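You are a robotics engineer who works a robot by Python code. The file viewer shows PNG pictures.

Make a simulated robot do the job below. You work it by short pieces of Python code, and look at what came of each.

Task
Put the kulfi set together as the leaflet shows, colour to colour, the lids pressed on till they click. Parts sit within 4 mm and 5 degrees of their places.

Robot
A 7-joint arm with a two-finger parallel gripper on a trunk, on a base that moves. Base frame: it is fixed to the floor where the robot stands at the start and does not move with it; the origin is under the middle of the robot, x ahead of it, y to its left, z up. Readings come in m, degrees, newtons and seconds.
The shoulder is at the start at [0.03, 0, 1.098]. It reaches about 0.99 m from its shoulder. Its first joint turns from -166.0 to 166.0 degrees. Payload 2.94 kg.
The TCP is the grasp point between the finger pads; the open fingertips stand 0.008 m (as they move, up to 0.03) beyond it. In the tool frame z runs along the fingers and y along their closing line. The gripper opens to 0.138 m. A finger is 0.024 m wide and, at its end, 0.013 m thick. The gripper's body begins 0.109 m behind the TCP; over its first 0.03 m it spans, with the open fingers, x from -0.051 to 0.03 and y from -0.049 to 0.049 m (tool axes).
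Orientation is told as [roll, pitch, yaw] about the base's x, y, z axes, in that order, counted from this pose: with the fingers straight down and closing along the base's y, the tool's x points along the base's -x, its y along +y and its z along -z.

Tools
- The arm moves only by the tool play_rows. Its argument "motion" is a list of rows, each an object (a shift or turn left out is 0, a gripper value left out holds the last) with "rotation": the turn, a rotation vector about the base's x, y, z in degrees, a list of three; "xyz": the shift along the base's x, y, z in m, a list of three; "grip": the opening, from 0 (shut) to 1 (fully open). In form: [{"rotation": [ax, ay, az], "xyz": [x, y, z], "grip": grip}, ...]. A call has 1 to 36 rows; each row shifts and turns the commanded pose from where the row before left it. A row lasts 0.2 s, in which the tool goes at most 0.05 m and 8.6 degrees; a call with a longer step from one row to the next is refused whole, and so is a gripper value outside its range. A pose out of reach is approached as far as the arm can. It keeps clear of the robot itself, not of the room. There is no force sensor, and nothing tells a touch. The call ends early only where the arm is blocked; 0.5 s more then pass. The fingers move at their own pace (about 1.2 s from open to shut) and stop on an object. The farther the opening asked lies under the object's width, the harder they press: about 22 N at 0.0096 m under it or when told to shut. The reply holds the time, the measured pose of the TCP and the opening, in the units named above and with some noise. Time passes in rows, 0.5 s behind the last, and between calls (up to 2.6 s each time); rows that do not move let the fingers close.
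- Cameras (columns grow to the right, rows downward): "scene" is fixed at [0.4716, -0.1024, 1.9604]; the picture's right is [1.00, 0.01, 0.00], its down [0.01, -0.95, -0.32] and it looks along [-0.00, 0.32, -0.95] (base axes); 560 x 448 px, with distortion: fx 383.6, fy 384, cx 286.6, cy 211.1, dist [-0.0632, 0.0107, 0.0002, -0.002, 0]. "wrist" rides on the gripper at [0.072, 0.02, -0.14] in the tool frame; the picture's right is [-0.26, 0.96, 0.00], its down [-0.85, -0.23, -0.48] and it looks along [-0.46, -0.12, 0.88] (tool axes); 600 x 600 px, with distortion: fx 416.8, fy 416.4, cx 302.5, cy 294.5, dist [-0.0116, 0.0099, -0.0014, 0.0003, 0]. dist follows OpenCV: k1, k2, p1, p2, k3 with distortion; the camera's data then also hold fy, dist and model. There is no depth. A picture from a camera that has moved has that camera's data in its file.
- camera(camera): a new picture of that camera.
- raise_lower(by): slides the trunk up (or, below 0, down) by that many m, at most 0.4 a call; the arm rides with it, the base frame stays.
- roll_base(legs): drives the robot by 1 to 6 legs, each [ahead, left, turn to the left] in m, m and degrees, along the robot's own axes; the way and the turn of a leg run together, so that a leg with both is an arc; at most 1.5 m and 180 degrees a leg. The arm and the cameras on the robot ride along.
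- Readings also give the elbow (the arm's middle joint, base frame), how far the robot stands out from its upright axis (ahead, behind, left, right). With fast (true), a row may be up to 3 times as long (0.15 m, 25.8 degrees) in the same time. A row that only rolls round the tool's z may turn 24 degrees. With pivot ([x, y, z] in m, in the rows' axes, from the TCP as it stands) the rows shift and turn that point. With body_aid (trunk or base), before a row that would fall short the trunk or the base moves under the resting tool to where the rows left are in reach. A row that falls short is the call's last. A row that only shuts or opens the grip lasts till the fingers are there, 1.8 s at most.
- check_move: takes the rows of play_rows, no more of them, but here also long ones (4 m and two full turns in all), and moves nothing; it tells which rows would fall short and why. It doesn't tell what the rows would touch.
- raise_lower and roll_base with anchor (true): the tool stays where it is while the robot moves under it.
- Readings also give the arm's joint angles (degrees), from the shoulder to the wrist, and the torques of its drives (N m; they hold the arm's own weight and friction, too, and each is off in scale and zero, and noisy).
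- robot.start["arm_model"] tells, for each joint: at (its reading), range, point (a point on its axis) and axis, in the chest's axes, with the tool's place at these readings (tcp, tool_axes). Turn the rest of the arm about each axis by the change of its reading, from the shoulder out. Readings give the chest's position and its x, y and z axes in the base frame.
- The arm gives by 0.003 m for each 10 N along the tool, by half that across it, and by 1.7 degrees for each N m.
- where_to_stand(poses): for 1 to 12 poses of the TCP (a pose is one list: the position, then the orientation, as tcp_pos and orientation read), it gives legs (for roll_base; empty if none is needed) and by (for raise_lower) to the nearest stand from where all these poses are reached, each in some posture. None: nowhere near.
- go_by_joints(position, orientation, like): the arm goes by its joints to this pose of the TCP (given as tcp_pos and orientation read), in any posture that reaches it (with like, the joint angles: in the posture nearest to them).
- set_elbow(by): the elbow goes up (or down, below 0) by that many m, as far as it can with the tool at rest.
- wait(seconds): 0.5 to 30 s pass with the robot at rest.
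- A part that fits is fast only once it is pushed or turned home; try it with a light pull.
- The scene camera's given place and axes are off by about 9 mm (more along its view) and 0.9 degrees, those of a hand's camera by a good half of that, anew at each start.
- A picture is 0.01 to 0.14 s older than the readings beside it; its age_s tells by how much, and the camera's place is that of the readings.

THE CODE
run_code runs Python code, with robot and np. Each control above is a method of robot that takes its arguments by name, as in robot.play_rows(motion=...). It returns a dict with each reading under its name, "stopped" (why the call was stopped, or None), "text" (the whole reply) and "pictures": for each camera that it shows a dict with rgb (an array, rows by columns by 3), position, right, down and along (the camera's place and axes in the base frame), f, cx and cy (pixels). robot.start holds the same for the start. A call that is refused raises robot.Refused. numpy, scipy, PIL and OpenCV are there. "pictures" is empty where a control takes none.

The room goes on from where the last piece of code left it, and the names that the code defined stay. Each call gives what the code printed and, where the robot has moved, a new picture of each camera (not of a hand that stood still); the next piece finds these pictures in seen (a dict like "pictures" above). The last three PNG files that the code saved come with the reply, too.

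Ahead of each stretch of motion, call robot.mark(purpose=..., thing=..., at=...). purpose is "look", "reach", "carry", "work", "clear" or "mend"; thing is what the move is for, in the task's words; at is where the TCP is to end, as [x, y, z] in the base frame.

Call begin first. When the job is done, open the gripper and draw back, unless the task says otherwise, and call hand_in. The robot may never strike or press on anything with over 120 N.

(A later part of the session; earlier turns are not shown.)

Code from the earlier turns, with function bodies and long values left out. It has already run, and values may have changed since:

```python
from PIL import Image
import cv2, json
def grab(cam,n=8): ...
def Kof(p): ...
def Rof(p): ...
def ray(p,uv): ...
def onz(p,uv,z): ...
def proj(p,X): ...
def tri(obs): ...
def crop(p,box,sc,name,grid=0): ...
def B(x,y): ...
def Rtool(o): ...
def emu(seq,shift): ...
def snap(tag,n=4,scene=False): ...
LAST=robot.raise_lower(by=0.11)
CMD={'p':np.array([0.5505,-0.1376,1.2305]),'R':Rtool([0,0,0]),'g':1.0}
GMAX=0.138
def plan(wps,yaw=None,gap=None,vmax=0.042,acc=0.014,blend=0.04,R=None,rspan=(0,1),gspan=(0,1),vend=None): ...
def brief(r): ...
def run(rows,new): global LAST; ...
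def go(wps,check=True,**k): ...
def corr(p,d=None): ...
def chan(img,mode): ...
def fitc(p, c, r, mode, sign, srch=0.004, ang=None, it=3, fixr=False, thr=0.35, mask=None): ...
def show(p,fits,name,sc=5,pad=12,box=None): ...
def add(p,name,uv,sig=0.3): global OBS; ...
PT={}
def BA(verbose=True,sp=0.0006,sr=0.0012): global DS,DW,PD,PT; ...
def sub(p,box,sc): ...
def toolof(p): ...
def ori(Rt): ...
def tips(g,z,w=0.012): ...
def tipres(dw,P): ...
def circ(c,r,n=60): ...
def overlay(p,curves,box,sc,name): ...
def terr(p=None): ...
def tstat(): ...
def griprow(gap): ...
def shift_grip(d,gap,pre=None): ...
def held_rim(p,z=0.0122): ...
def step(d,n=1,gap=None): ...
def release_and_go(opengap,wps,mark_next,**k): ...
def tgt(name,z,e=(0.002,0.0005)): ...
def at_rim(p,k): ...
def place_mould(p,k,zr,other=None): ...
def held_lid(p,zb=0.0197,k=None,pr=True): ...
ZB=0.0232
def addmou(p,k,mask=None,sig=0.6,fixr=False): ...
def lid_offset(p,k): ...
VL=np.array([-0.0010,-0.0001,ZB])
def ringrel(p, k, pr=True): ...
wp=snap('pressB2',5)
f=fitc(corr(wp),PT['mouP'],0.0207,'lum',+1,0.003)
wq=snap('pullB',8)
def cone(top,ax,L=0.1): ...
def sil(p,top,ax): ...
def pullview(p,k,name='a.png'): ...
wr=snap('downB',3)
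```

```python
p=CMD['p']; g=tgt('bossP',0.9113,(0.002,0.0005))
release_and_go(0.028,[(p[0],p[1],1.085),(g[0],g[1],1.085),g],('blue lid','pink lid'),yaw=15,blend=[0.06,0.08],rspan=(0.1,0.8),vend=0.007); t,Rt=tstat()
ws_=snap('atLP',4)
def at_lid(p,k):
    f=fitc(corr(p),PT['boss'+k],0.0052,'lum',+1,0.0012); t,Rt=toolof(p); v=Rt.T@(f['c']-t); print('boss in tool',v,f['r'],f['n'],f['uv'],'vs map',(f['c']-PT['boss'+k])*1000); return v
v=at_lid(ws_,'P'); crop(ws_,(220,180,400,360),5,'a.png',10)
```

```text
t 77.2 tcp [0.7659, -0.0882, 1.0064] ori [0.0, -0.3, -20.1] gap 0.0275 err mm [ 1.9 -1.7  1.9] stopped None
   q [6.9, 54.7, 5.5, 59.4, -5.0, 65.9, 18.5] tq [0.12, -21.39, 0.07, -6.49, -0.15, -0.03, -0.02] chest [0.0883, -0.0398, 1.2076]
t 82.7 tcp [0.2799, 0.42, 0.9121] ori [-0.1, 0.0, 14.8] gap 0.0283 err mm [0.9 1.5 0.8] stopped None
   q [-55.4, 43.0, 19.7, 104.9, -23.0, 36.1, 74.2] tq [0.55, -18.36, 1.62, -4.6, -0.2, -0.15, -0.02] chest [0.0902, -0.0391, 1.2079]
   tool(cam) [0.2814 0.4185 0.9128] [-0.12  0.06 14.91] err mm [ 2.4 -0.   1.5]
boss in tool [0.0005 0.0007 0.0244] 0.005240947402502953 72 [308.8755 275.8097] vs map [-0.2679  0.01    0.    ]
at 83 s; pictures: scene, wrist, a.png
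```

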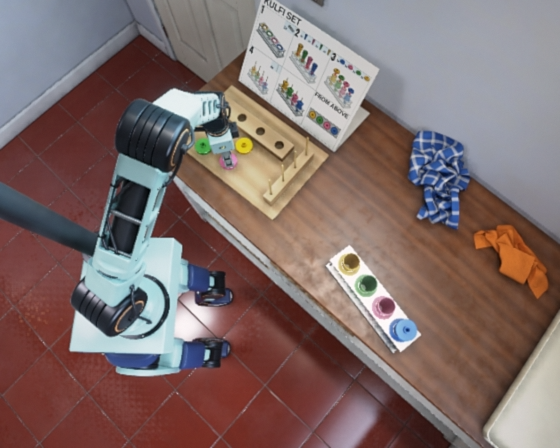

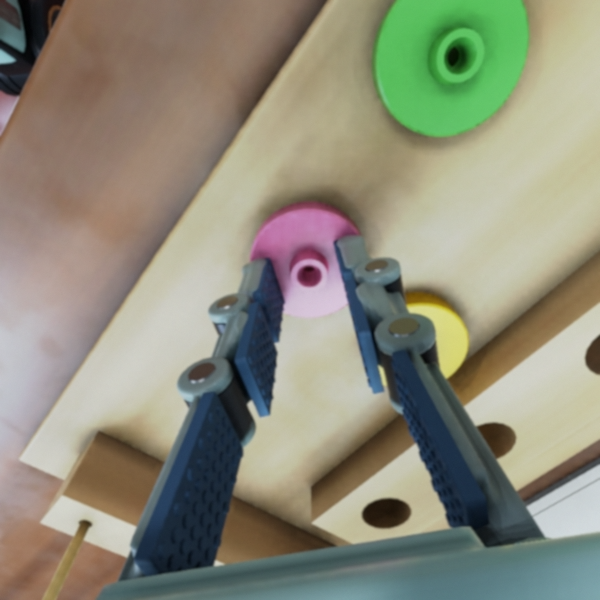

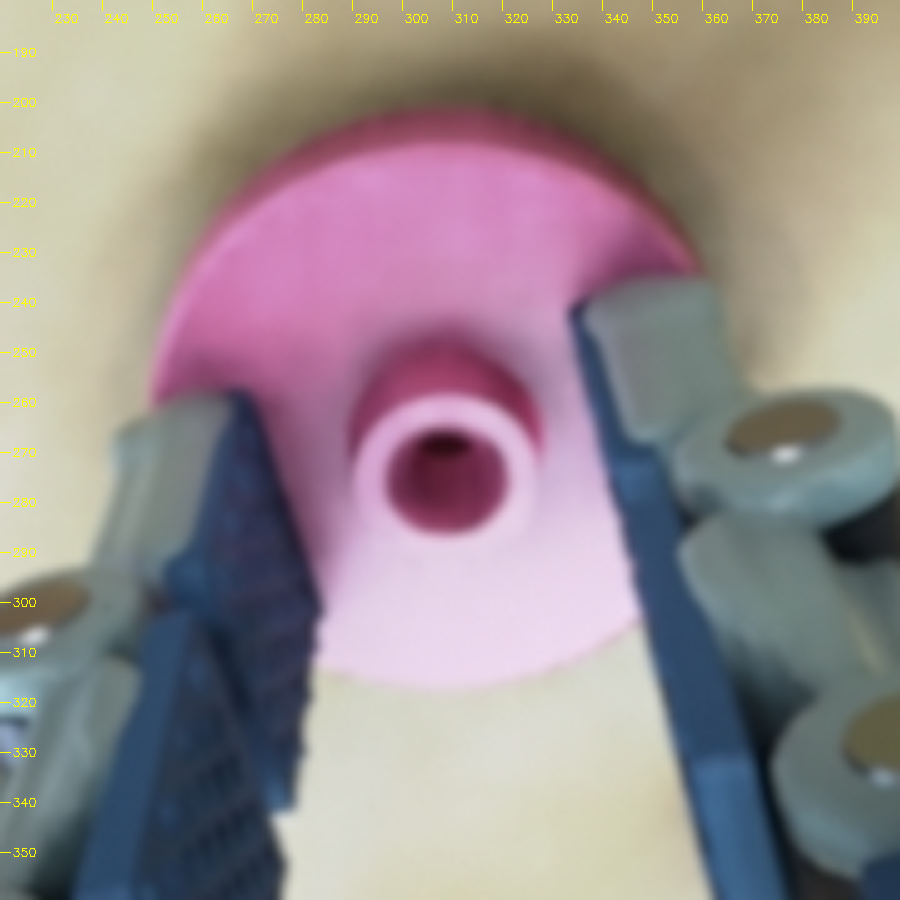

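```python
f=fitc(corr(ws_),PT['bossG'],0.0052,'lum',+1,0.0012); print('G',(f['c']-PT['bossG'])*1000,f['r'],f['n']); add(ws_,'bossG',f['uv'],0.8)
f=fitc(corr(ws_),PT['bossP'],0.0052,'lum',+1,0.0012); add(ws_,'bossP',f['uv'],0.6)
def grip_lid(k):
    global VL,ZB
    run([griprow(0.006)],{'g':0.006/GMAX}); t,Rt=tstat()
    w=snap('heldL'+k,5); ZB=.5*(t[2]+LAST['tcp_pos'][2])-PT['boss'+k][2]
    VL=held_lid(w,ZB)['v']; return w
def carry_lid(k,name,e=(0.002,0.0003),yaw=-20):
    p=CMD['p']; m=PT['mou'+k]; o=Rtool([0,0,yaw])@VL; x,y=m[0]-o[0]-e[0],m[1]-o[1]-e[1]
    robot.mark(purpose='carry',thing=name+' lid',at=[x,y,1.008])
    go([(p[0],p[1],1.095),(x,y,1.095),(x,y,1.058)],yaw=yaw,blend=[0.08,0.04],rspan=(0.2,0.9)); tstat()
    w=snap('overM'+k,6); held_lid(w,ZB); off,f=lid_offset(w,k); show(w,[f],'a.png',box=(230,130,390,330)); return w,off
wt=grip_lid('P')
wu,off=carry_lid('P','pink')
```

```text
G [ 0.4319 -0.5388  0.    ] 0.005450478188647099 67
t 83.4 tcp [0.2791, 0.4199, 0.915] ori [0.0, 0.0, 14.8] gap 0.0164 err mm [0.1 1.4 3.7] stopped None
   q [-55.4, 42.9, 19.7, 105.0, -22.9, 36.1, 74.2] tq [1.15, -17.91, 2.1, -4.25, -0.11, -0.07, -0.12] chest [0.0901, -0.0392, 1.208]
   tool(cam) [0.2808 0.4177 0.9135] [-0.01 -0.02 14.77] err mm [ 1.8 -0.8  2.2]
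hole in tool [-0.     -0.0001  0.0259] 0.00531 72 [307.2691 275.7852] world [0.2809 0.4176 0.8877]
t 88.4 tcp [0.7207, -0.0278, 1.0573] ori [0.0, 0.2, -20.2] gap 0.0164 err mm [-0.3  0.9 -0.7] stopped None
   q [2.5, 43.4, 6.1, 71.8, -4.6, 65.2, 24.2] tq [0.54, -21.67, 0.53, -7.46, -0.05, 0.12, -0.06] chest [0.0889, -0.0409, 1.2096]
   tool(cam) [ 0.7241 -0.028   1.0574] [  0.07   0.05 -20.39] err mm [ 3.1  0.6 -0.6]
hole in tool [ 0.0003 -0.0001  0.0259] 0.00552 68 [307.1313 275.2317] world [ 0.7238 -0.028   1.0316]
rim [ 0.724  -0.0286  0.9714] 24 0.09 lid [ 0.7241 -0.0281  1.0136] offset mm [ -0.0374  -0.4389 -42.2065] tilt [  0.0723   0.0522 -20.3875]
at 88 s; pictures: scene, wrist, a.png
```

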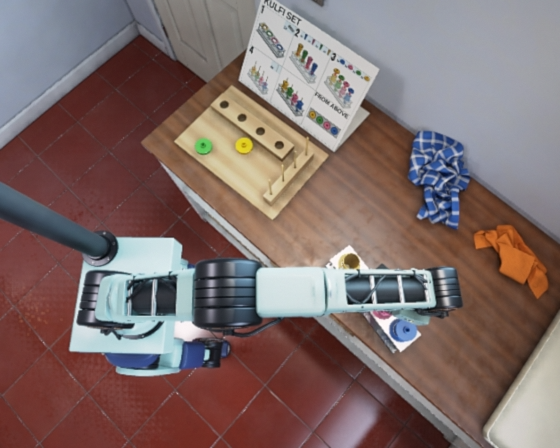

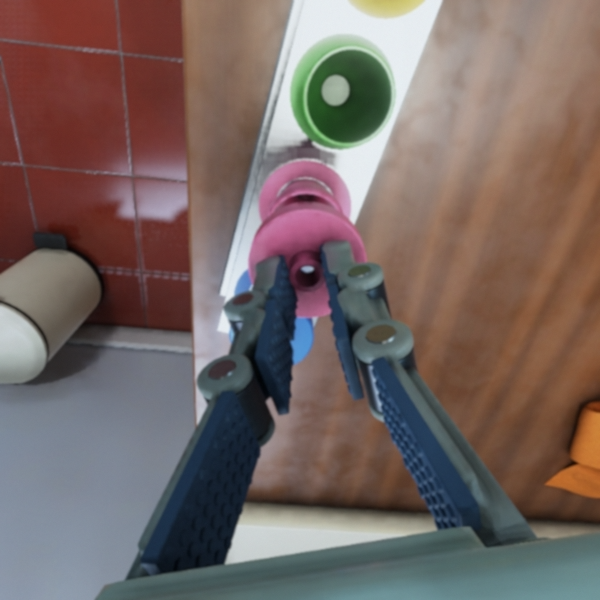

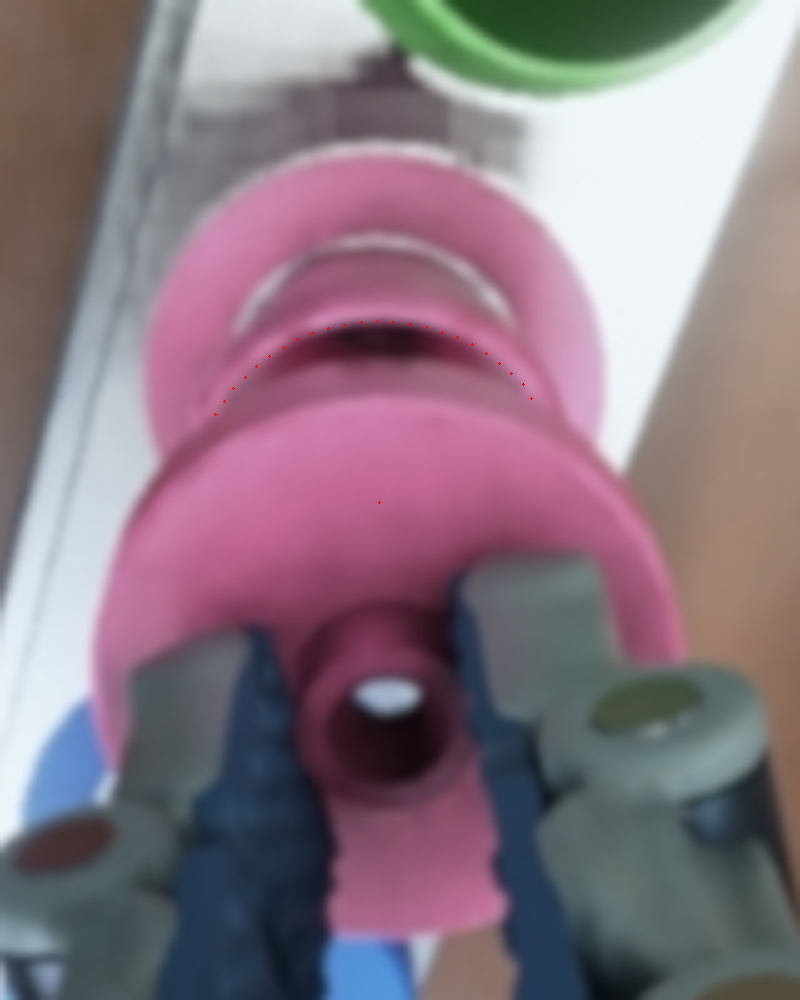

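```python
ZB=0.0248; VL=held_lid(wt,ZB)['v']
off,f=lid_offset(wu,'P')
def lower_lid(k,off,bias=(0.0005,0)):
    P=CMD['p']+[off[0]+bias[0],off[1]+bias[1],0]; z=0.9725+0.0105+ZB+0.003
    go([(P[0],P[1],1.035),(P[0],P[1],z)],acc=0.008,vend=0.003,blend=0.012); tstat()
    w=snap('onM'+k,5); f=ringrel(w,k); t,Rt=toolof(w); return w,(t+Rt@(VL+[0,0,0.0105]))-f['c']
fr=fitc(corr(wu),PT['ringP'],0.0308,'P',-1,0.003,mask=lambda e:e[:,1]<210,fixr=True); mr=f['c']-fr['c']; print('mould-ring now',mr*1000)
wv,lr=lower_lid('P',off)
```

```text
hole in tool [ 0.0005 -0.      0.0248] 0.00528 72 [307.2693 275.7857] world [0.2804 0.4176 0.8887]
rim [ 0.724  -0.0286  0.9714] 24 0.09 lid [ 0.7236 -0.0278  1.0146] offset mm [  0.3875  -0.7247 -43.2659] tilt [  0.0723   0.0522 -20.3875]
mould-ring now [-0.7983  1.0389 46.3312]
t 89.8 tcp [0.7232, -0.0277, 1.0113] ori [0.0, 0.2, -20.2] gap 0.0164 err mm [1.3 1.7 0.5] stopped None
   q [2.4, 46.8, 5.7, 73.7, -4.8, 59.9, 24.2] tq [1.23, -22.57, 0.36, -6.78, -0.11, -0.06, -0.06] chest [0.089, -0.0409, 1.2096]
   tool(cam) [ 0.7248 -0.0298  1.0108] [ -0.02   0.14 -20.38] err mm [ 2.9 -0.4  0. ]
ring seen [ 0.7238 -0.03    0.925 ] 30 0.11 lidtop [ 0.7243 -0.0296  0.9755] lid-ring mm [ 0.4504  0.4356 50.5185]  mould-ring [-0.945   1.1527 46.3312]
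at 90 s; pictures: scene, wrist
```

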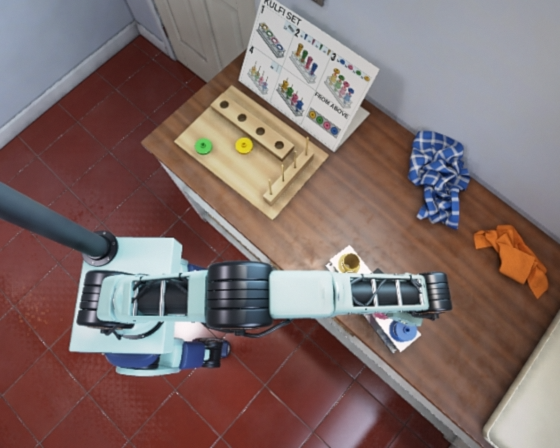

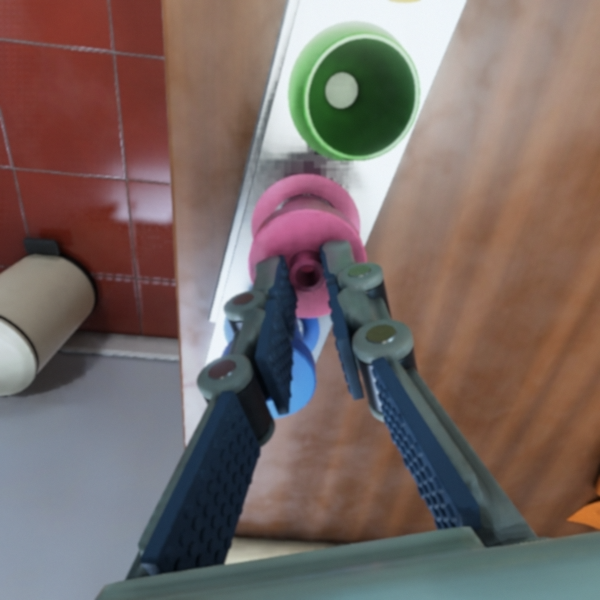

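```python
def press_lid(k,name,d,depth=0.016):
    P=CMD['p']
    robot.mark(purpose='work',thing=name+' lid: press on till it clicks',at=[P[0]+d[0],P[1]+d[1],1.006])
    dz=np.array([0.0005,0.0015,0.003,0.003,0.003,0.003,0.002]); dz*=depth/dz.sum()
    rows=[{'xyz':[0,0,-float(z)]} for z in dz]; rows[0]['xyz'][:2]=[float(d[0]),float(d[1])]
    run(rows,{'p':P+np.sum([r['xyz'] for r in rows],0)}); tstat()
    w=snap('press'+k,4); ringrel(w,k); held_lid(w,ZB); return w
def pull_lid(k,name,z=1.021):
    P=CMD['p']; robot.mark(purpose='work',thing=name+' lid: light pull to check the click',at=[P[0],P[1],z])
    go([(P[0],P[1],z)],acc=0.006); tstat()
    w=snap('pull'+k,8); f=ringrel(w,k); held_lid(w,ZB); pullview(w,k); t,Rt=toolof(w); return w,(t+Rt@(VL+[0,0,0.06]))-f['c']
w_=press_lid('P','pink',(mr-lr)[:2])
ww,lr=pull_lid('P','pink')
```

```text
t 91.4 tcp [0.7222, -0.0286, 1.0073] ori [0.4, -0.3, -20.2] gap 0.0164 err mm [ 1.6  0.2 12.5] stopped None
   q [2.4, 47.1, 5.7, 74.0, -4.8, 58.7, 24.2] tq [0.61, -7.77, -0.21, 0.17, -0.16, -0.27, -0.03] chest [0.0868, -0.0403, 1.2072]
   tool(cam) [ 0.7254 -0.0293  1.0075] [  0.29  -0.55 -20.2 ] err mm [ 4.7 -0.6 12.7]
ring seen [ 0.7241 -0.0297  0.925 ] 30 0.11 lidtop [ 0.7253 -0.0291  0.9722] lid-ring mm [ 1.1953  0.5428 47.1647]  mould-ring [-0.945   1.1527 46.3312]
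hole in tool [0.0004 0.     0.0248] 0.00534 67 [307.3689 275.7781] world [ 0.7252 -0.0291  0.9827]
t 92.7 tcp [0.7222, -0.0286, 1.023] ori [0.0, 0.1, -20.3] gap 0.0164 err mm [1.6 0.2 2. ] stopped None
   q [2.3, 45.8, 5.7, 73.5, -4.6, 61.0, 24.2] tq [0.48, -21.49, 0.02, -7.81, -0.05, 0.09, -0.01] chest [0.089, -0.0402, 1.2079]
   tool(cam) [ 0.7232 -0.028   1.0214] [  0.01   0.08 -20.31] err mm [2.6 0.8 0.4]
ring seen [ 0.723  -0.0291  0.925 ] 31 0.15 lidtop [ 0.7228 -0.0278  0.9861] lid-ring mm [-0.2261  1.2868 61.078 ]  mould-ring [-0.945   1.1527 46.3312]
hole in tool [ 0.0003 -0.0001  0.0248] 0.00534 65 [307.2597 276.1013] world [ 0.7229 -0.0279  0.9966]
at 93 s; pictures: scene, wrist, a.png
```

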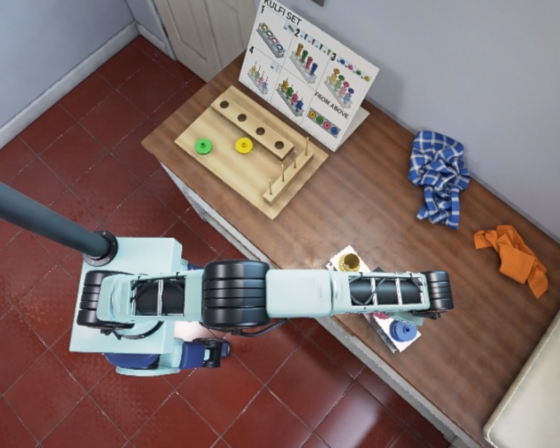

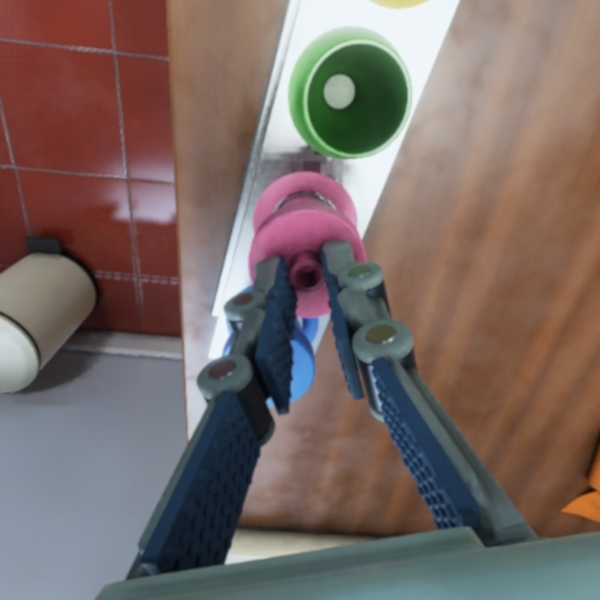

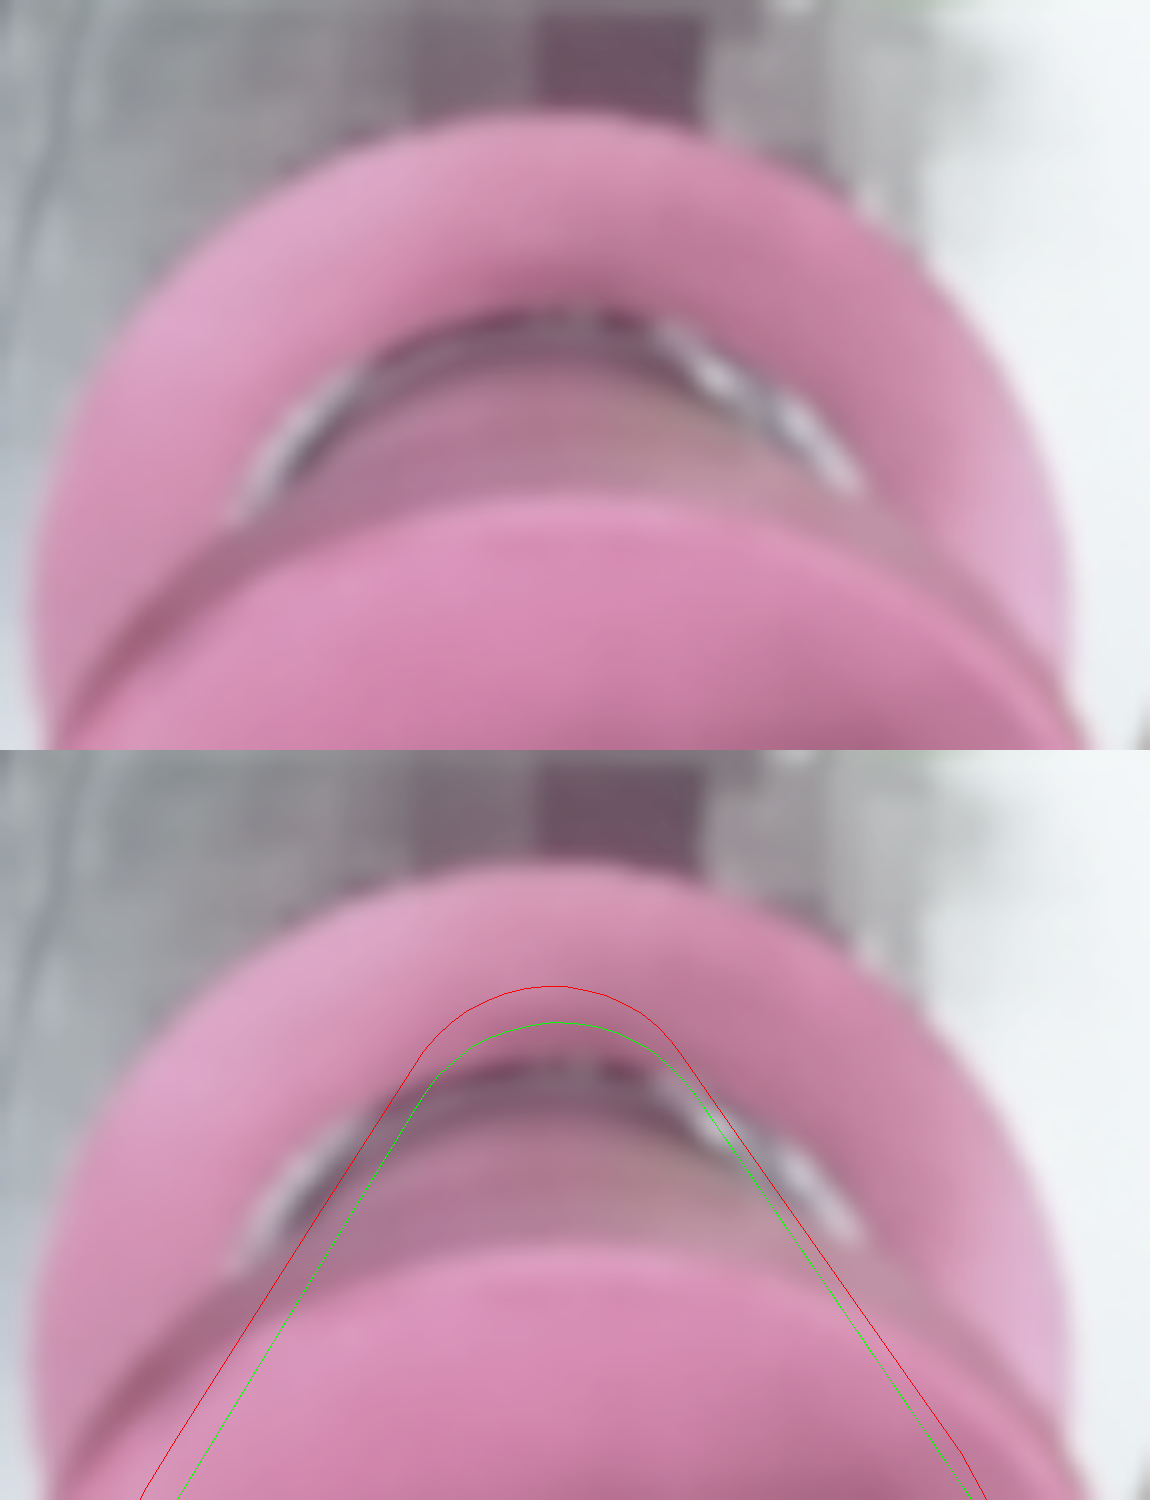

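```python
wx,lr=pull_lid('P','pink',1.046)
crop(wx,(230,130,390,330),5,'b.png')
```

```text
t 93.9 tcp [0.7223, -0.0283, 1.0487] ori [0.0, 0.2, -20.3] gap 0.0164 err mm [1.7 0.5 2.7] stopped None
   q [2.3, 44.1, 5.7, 72.3, -4.3, 63.9, 24.1] tq [1.08, -21.29, 0.1, -7.31, -0.07, 0.01, -0.06] chest [0.0891, -0.0402, 1.2079]
   tool(cam) [ 0.7246 -0.0281  1.0471] [  0.1    0.1  -20.26] err mm [4.  0.7 1.1]
ring seen [ 0.7247 -0.0294  0.925 ] 37 0.16 lidtop [ 0.7241 -0.0279  1.0118] lid-ring mm [-0.5706  1.5012 86.8145]  mould-ring [-0.945   1.1527 46.3312]
hole in tool [ 0.0001 -0.0002  0.0248] 0.00523 62 [307.0506 276.4744] world [ 0.7244 -0.0282  1.0223]
at 94 s; pictures: scene, wrist, a.png, b.png
```

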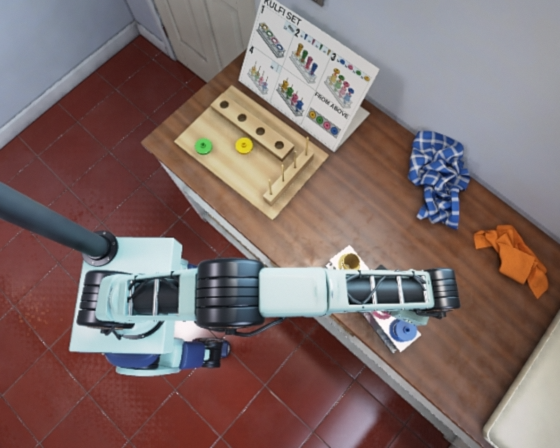

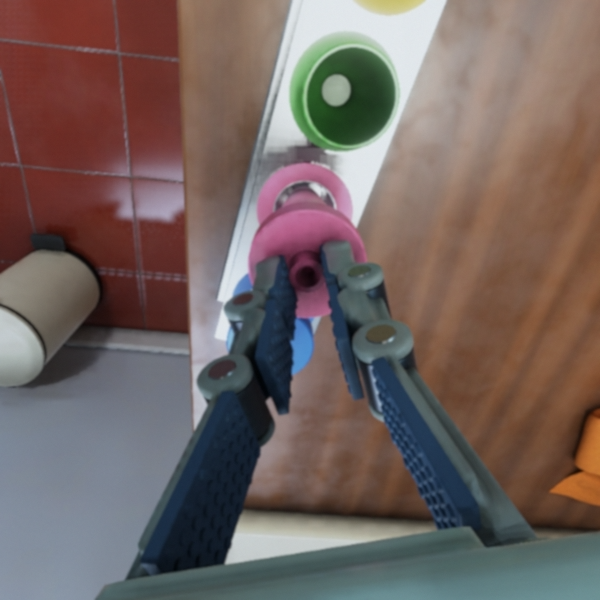

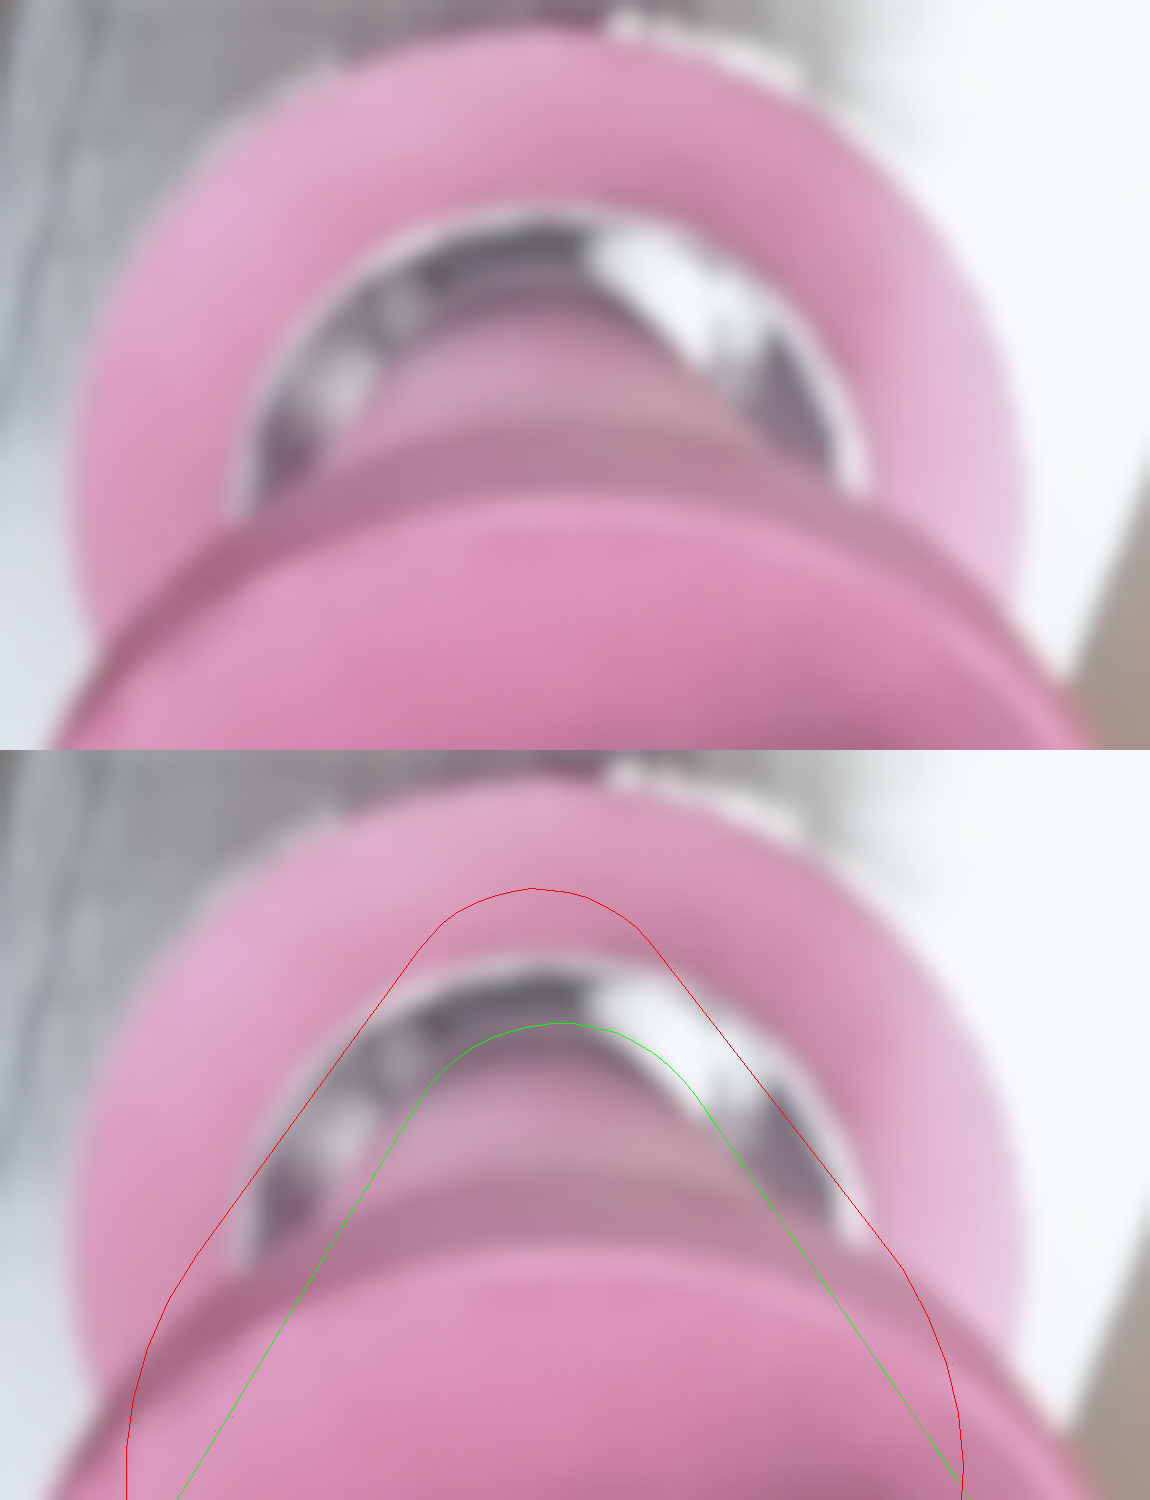

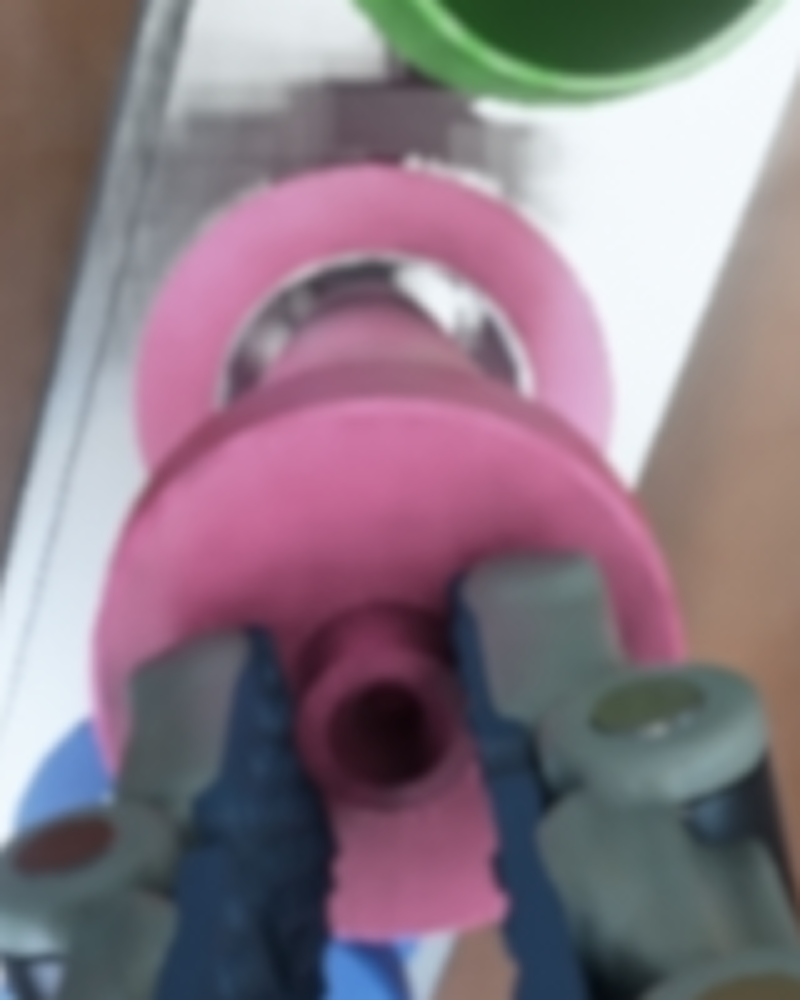

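```python
def set_back(k,name,d,z):
    P=CMD['p']+[d[0],d[1],0]; robot.mark(purpose='carry',thing=name+' mould with lid, back on its seat',at=[P[0],P[1],z])
    go([(P[0],P[1],z)],acc=0.007,vend=0.003); tstat()
    w=snap('down'+k,3); ringrel(w,k); held_lid(w,ZB); return w
w_=set_back('P','pink',(0.0006,-0.0009),1.0058)
```

```text
t 95.2 tcp [0.7212, -0.0287, 1.0079] ori [0.1, 0.1, -20.3] gap 0.0164 err mm [-0.   1.   2.1] stopped None
   q [2.2, 46.9, 5.4, 74.0, -4.5, 59.3, 24.1] tq [0.63, -19.84, 0.44, -6.43, -0.12, -0.08, -0.1] chest [0.0888, -0.0402, 1.208]
   tool(cam) [ 0.7235 -0.0294  1.0084] [  0.08   0.   -20.38] err mm [2.3 0.2 2.6]
ring seen [ 0.7233 -0.0298  0.925 ] 29 0.1 lidtop [ 0.7231 -0.0293  0.9731] lid-ring mm [-0.2179  0.5062 48.0391]  mould-ring [-0.945   1.1527 46.3312]
hole in tool [ 0.0003 -0.      0.0248] 0.00535 64 [307.2803 276.0369] world [ 0.7232 -0.0293  0.9836]
at 95 s; pictures: scene, wrist
```

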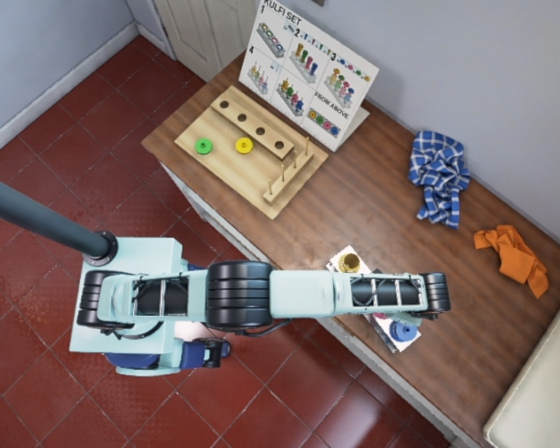

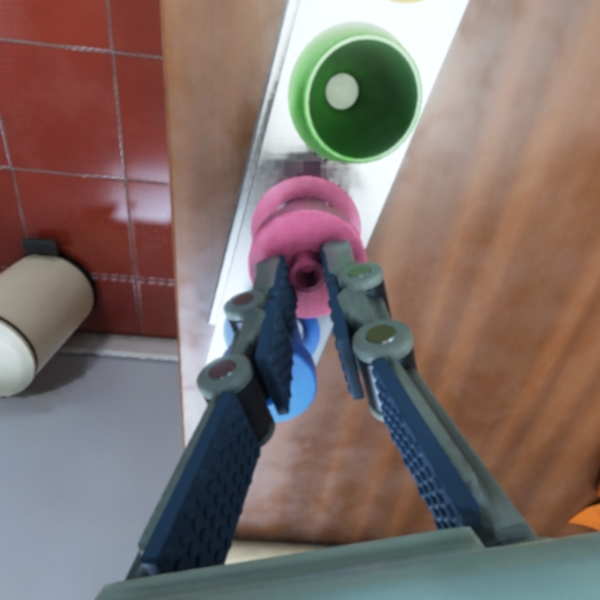

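```python
for w in (wu,wv,w_): addmou(w,'G')
BA(False,sp=0.0007)
p=CMD['p']; g=tgt('bossG',0.9110,(0.002,0.0003))
release_and_go(0.028,[(p[0],p[1],1.085),(g[0],g[1],1.085),g],('pink lid','green lid'),yaw=25,blend=[0.06,0.12],rspan=(0.1,0.8),vend=0.007); t,Rt=tstat()
wy=snap('atLG',4); v=at_lid(wy,'G')
```

```text
overMP G [ 0.25   -0.0025] 0.0206 72 0.03
onMP G [-0.4629 -0.6104] 0.0207 72 0.03
downP G [-1.0963 -0.3609] 0.0208 72 0.03
cost 23.9 DW mm [-2.3598 -4.7648 -2.5167] deg [-0.0686  0.0179  0.1054] sd [0.4592 0.4605 0.8344] [0.1115 0.1    0.0829]
DS [ 1.2526  5.3996 -6.8158] [-0.1686 -0.1153  0.2671]
t 95.8 tcp [0.7223, -0.0299, 1.0069] ori [0.1, 0.1, -20.3] gap 0.0274 err mm [ 1.1 -0.2  1.1] stopped None
   q [2.2, 46.9, 5.4, 74.2, -4.5, 59.2, 24.1] tq [0.51, -21.79, 0.38, -6.57, -0.12, 0.0, -0.05] chest [0.089, -0.0402, 1.2079]
t 101.3 tcp [0.1969, 0.4708, 0.9123] ori [-0.1, -0.1, 24.8] gap 0.0274 err mm [1.4 0.4 1.3] stopped None
   q [-64.5, 47.1, 23.0, 97.9, -26.4, 40.5, 76.4] tq [0.08, -18.85, 2.15, -4.3, -0.13, -0.03, 0.0] chest [0.089, -0.0403, 1.2077]
   tool(cam) [0.1983 0.47   0.9106] [-0.09 -0.2  24.8 ] err mm [ 2.8 -0.4 -0.4]
boss in tool [0.0016 0.0007 0.0223] 0.005227163209766972 72 [308.1923 275.5795] vs map [-0.8865 -0.7332  0.    ]
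at 101 s; pictures: scene, wrist
```

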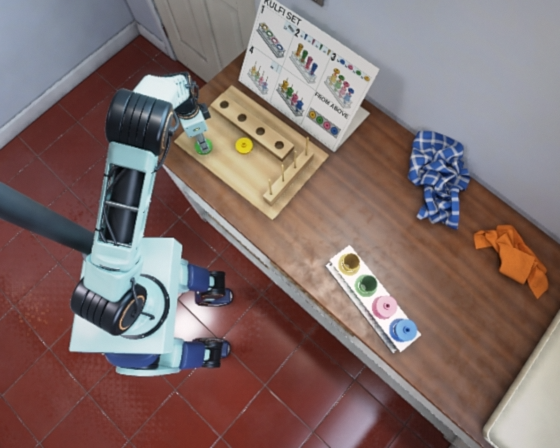

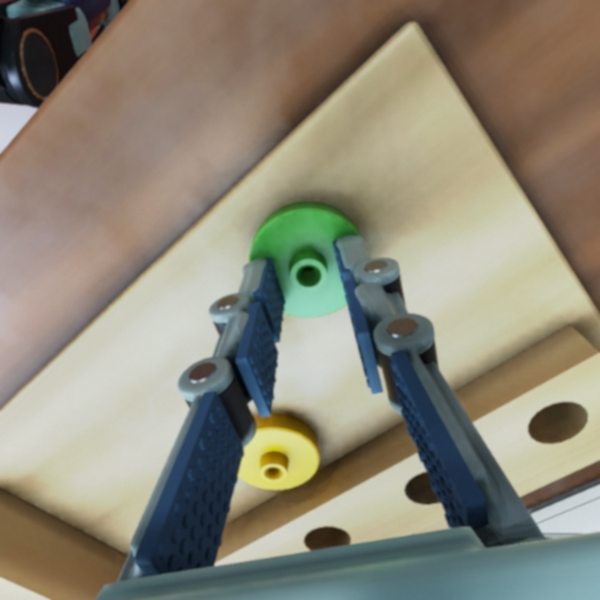

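```python
wz=grip_lid('G'); ZB=0.0244; VL=held_lid(wz,ZB)['v']
wu,off=carry_lid('G','green',e=(0.0026,0.0))
f=lid_offset(wu,'G')[1]
fr=fitc(corr(wu),PT['ringG'],0.0308,'G',-1,0.003,mask=lambda e:e[:,1]<210,fixr=True); mr=f['c']-fr['c']; print('mould-ring now',mr*1000)
```

```text
t 102.1 tcp [0.197, 0.4706, 0.9106] ori [0.0, -0.1, 24.8] gap 0.0165 err mm [ 1.5  0.2 -0.4] stopped None
   q [-64.5, 47.1, 22.9, 98.0, -26.4, 40.3, 76.4] tq [1.08, -18.78, 2.36, -4.99, -0.19, -0.04, -0.05] chest [0.089, -0.0403, 1.2077]
   tool(cam) [0.1983 0.4721 0.9118] [ 0.03 -0.28 25.02] err mm [2.8 1.7 0.8]
hole in tool [ 0.0008 -0.      0.023 ] 0.0053 72 [307.0389 276.9452] world [0.1977 0.4717 0.8889]
hole in tool [ 0.0001 -0.0002  0.0244] 0.00534 72 [307.0389 276.9448] world [0.1984 0.4719 0.8874]
t 107.1 tcp [0.6792, 0.0274, 1.0593] ori [-0.2, 0.0, -19.8] gap 0.0165 err mm [ 1.3 -0.6  1.3] stopped None
   q [-1.9, 37.1, 7.5, 82.9, -5.4, 60.3, 30.6] tq [0.84, -20.03, 0.86, -6.95, -0.07, -0.07, -0.03] chest [0.089, -0.0402, 1.2075]
   tool(cam) [0.6815 0.0267 1.0592] [ -0.15  -0.1  -19.96] err mm [ 3.5 -1.3  1.2]
hole in tool [ 0.0003 -0.0001  0.0244] 0.00549 51 [307.1051 276.6199] world [0.6812 0.0266 1.0348]
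rim [0.6809 0.0273 0.9711] 20 0.09 lid [0.6813 0.0264 1.0168] offset mm [ -0.4423   0.9003 -45.6865] tilt [ -0.1455  -0.1016 -19.9577]
rim [0.6809 0.0273 0.9711] 20 0.09 lid [0.6813 0.0264 1.0168] offset mm [ -0.4423   0.9003 -45.6865] tilt [ -0.1455  -0.1016 -19.9577]
mould-ring now [-0.5678 -0.0381 46.1742]
at 107 s; pictures: scene, wrist, a.png
```

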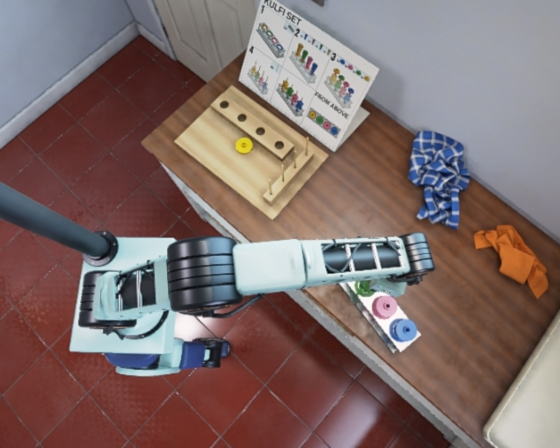

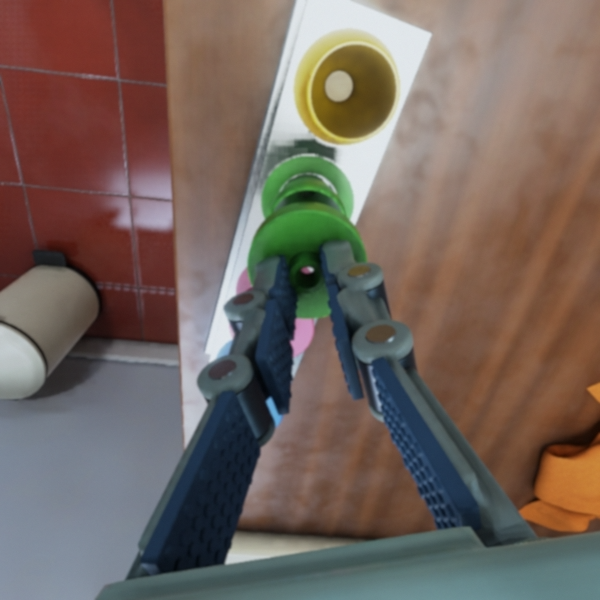

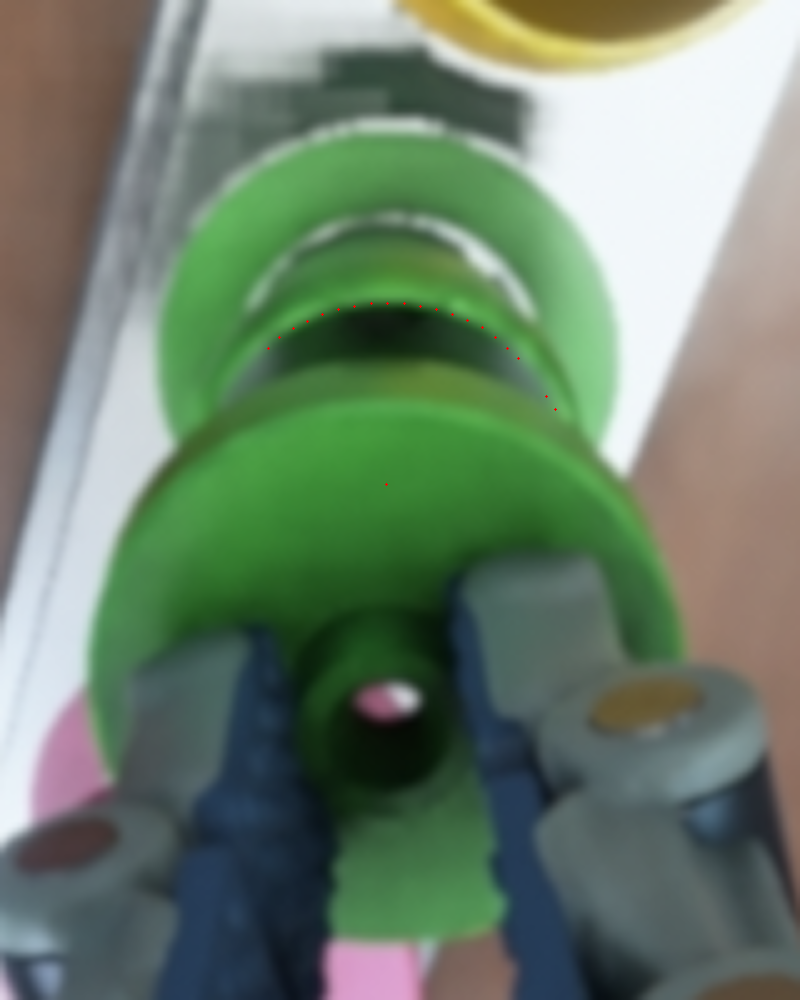

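```python
addmou(wu,'Y')
wv,lr=lower_lid('G',off,bias=(0,0))
d=(mr-lr)[:2]; print('corr',d*1000); assert np.linalg.norm(d)<0.0025
w_=press_lid('G','green',d,0.015)
ww,lr=pull_lid('G','green',1.031)
```

```text
overMG Y [ 0.04   -0.7406] 0.0207 72 0.03
t 108.5 tcp [0.6798, 0.0297, 1.0148] ori [-0.4, -0.3, -20.0] gap 0.0165 err mm [2.3 0.8 4.4] stopped None
   q [-2.7, 40.6, 6.9, 84.8, -6.0, 54.9, 31.3] tq [-0.06, -16.91, 1.0, -5.23, 0.14, -0.23, 0.01] chest [0.0877, -0.041, 1.2091]
   tool(cam) [0.6813 0.0285 1.0138] [ -0.32  -0.33 -19.95] err mm [ 3.8 -0.3  3.4]
ring seen [0.6811 0.0274 0.9249] 31 0.2 lidtop [0.6813 0.0281 0.9789] lid-ring mm [ 0.1899  0.6997 54.0059]  mould-ring [-0.5367 -0.2604 46.1742]
corr [-0.7577 -0.7378]
t 110.0 tcp [0.6785, 0.0301, 1.0064] ori [0.1, -0.5, -19.9] gap 0.0165 err mm [ 1.8  2.  11. ] stopped None
   q [-2.4, 41.2, 6.9, 85.4, -5.8, 53.4, 31.0] tq [0.38, -9.02, -0.53, -0.18, -0.12, -0.12, 0.0] chest [0.0892, -0.0408, 1.2087]
   tool(cam) [0.6801 0.0283 1.0056] [  0.12  -0.51 -20.  ] err mm [ 3.3  0.2 10.2]
ring seen [0.6801 0.0279 0.9249] 29 0.19 lidtop [0.6802 0.0281 0.9707] lid-ring mm [ 0.1492  0.1975 45.7823]  mould-ring [-0.5367 -0.2604 46.1742]
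hole in tool [ 0.0002 -0.0001  0.0244] 0.00548 67 [307.2623 276.8117] world [0.6801 0.0283 0.9812]
t 111.2 tcp [0.6775, 0.0275, 1.0309] ori [-0.1, -0.1, -19.9] gap 0.0165 err mm [ 0.8 -0.6 -0.1] stopped None
   q [-2.4, 38.8, 7.0, 84.8, -5.4, 56.7, 30.7] tq [0.41, -19.84, 0.68, -7.72, -0.08, 0.08, -0.06] chest [0.0882, -0.0393, 1.2072]
   tool(cam) [0.6786 0.0285 1.0309] [ -0.06  -0.17 -19.87] err mm [ 1.9  0.4 -0.1]
ring seen [0.6802 0.0283 0.9249] 33 0.22 lidtop [0.6785 0.0283 0.996 ] lid-ring mm [-1.6748  0.0075 71.1061]  mould-ring [-0.5367 -0.2604 46.1742]
hole in tool [ 0.0002 -0.0001  0.0244] 0.00543 60 [307.1534 276.7529] world [0.6785 0.0284 1.0065]
at 111 s; pictures: scene, wrist, a.png
```

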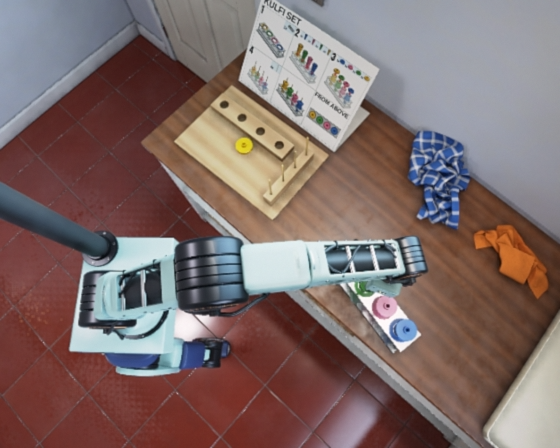

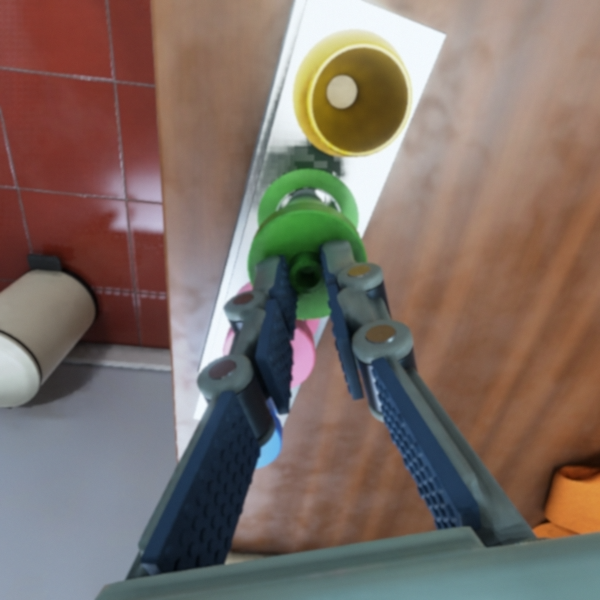

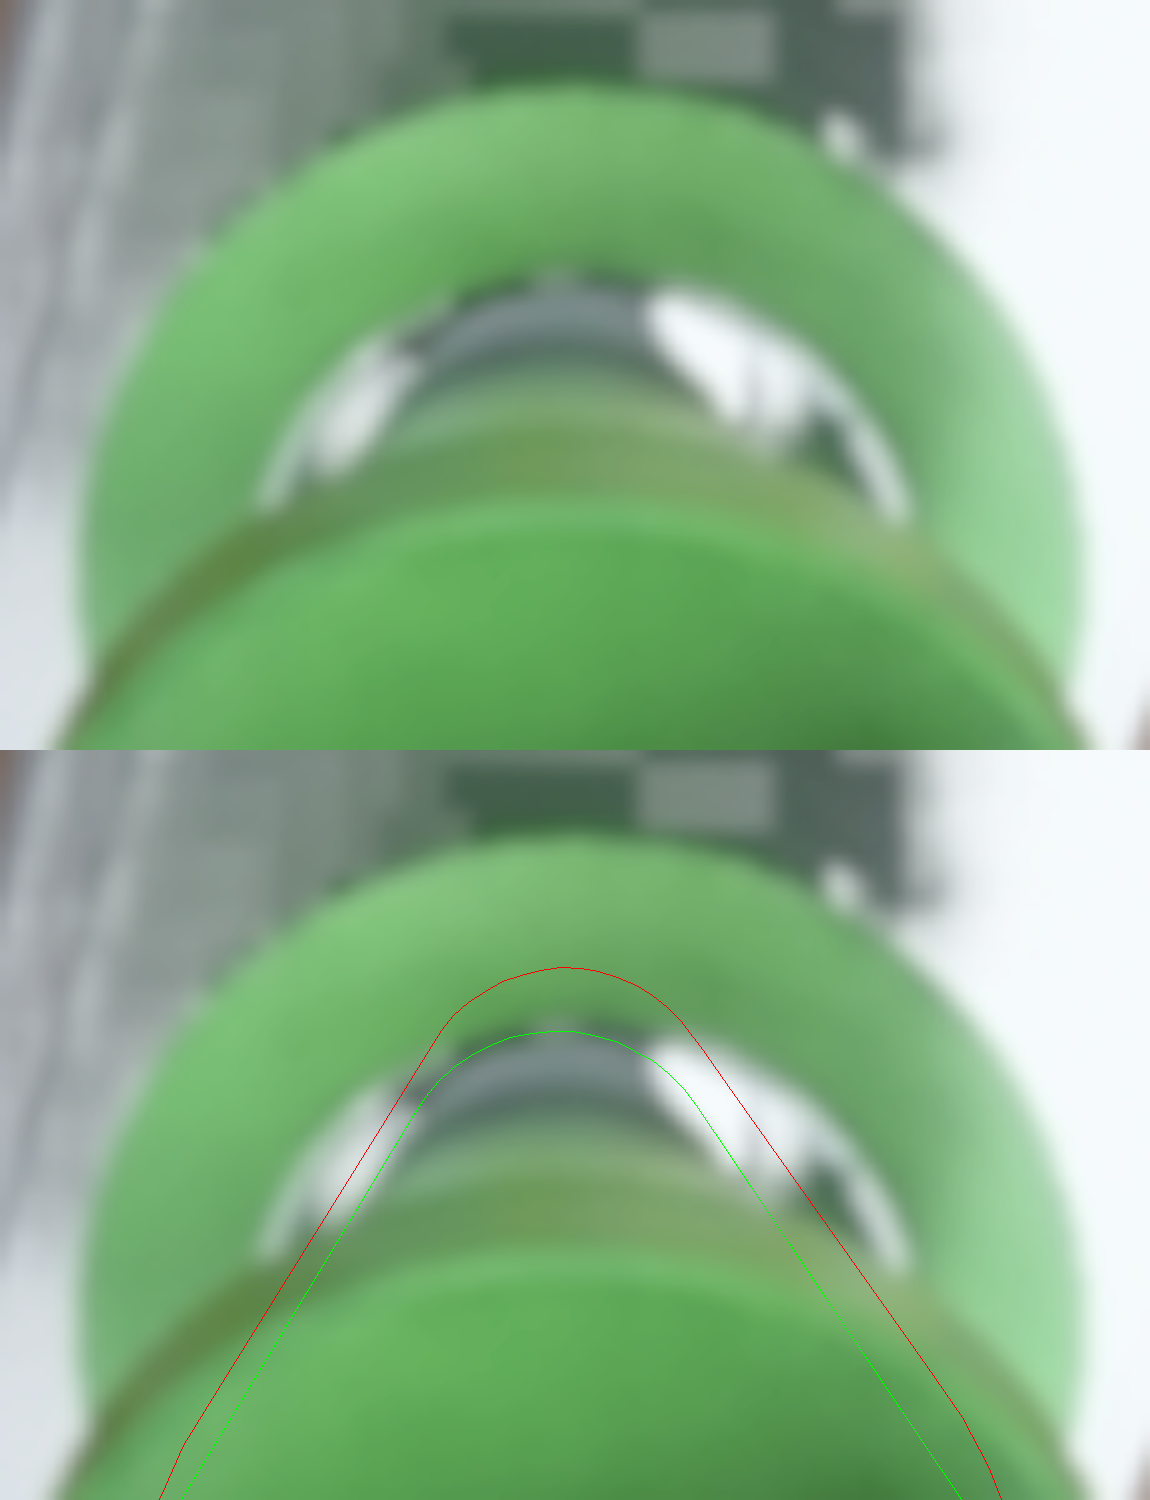

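```python
addmou(wv,'Y'); addmou(ww,'Y')
w_=set_back('G','green',(0.0013,0.0002),1.0052)
```

```text
onMG Y [-0.2432 -1.1681] 0.0207 72 0.03
pullG Y [-1.0365 -0.2073] 0.0207 72 0.03
t 112.4 tcp [0.6793, 0.0274, 1.0061] ori [-0.1, 0.0, -19.9] gap 0.0165 err mm [ 1.3 -0.9  0.9] stopped None
   q [-2.6, 41.1, 6.7, 85.3, -5.6, 54.0, 30.9] tq [0.56, -18.47, 0.36, -6.73, -0.01, -0.06, -0.11] chest [0.0882, -0.0393, 1.2073]
   tool(cam) [0.6797 0.0286 1.0064] [ -0.16  -0.07 -19.88] err mm [1.7 0.3 1.2]
ring seen [0.6796 0.0282 0.9249] 29 0.17 lidtop [0.6796 0.0283 0.9715] lid-ring mm [-0.0383  0.0826 46.6106]  mould-ring [-0.5367 -0.2604 46.1742]
hole in tool [ 0.0003 -0.0001  0.0244] 0.00542 68 [307.2418 276.6279] world [0.6795 0.0285 0.982 ]
at 112 s; pictures: scene, wrist
```

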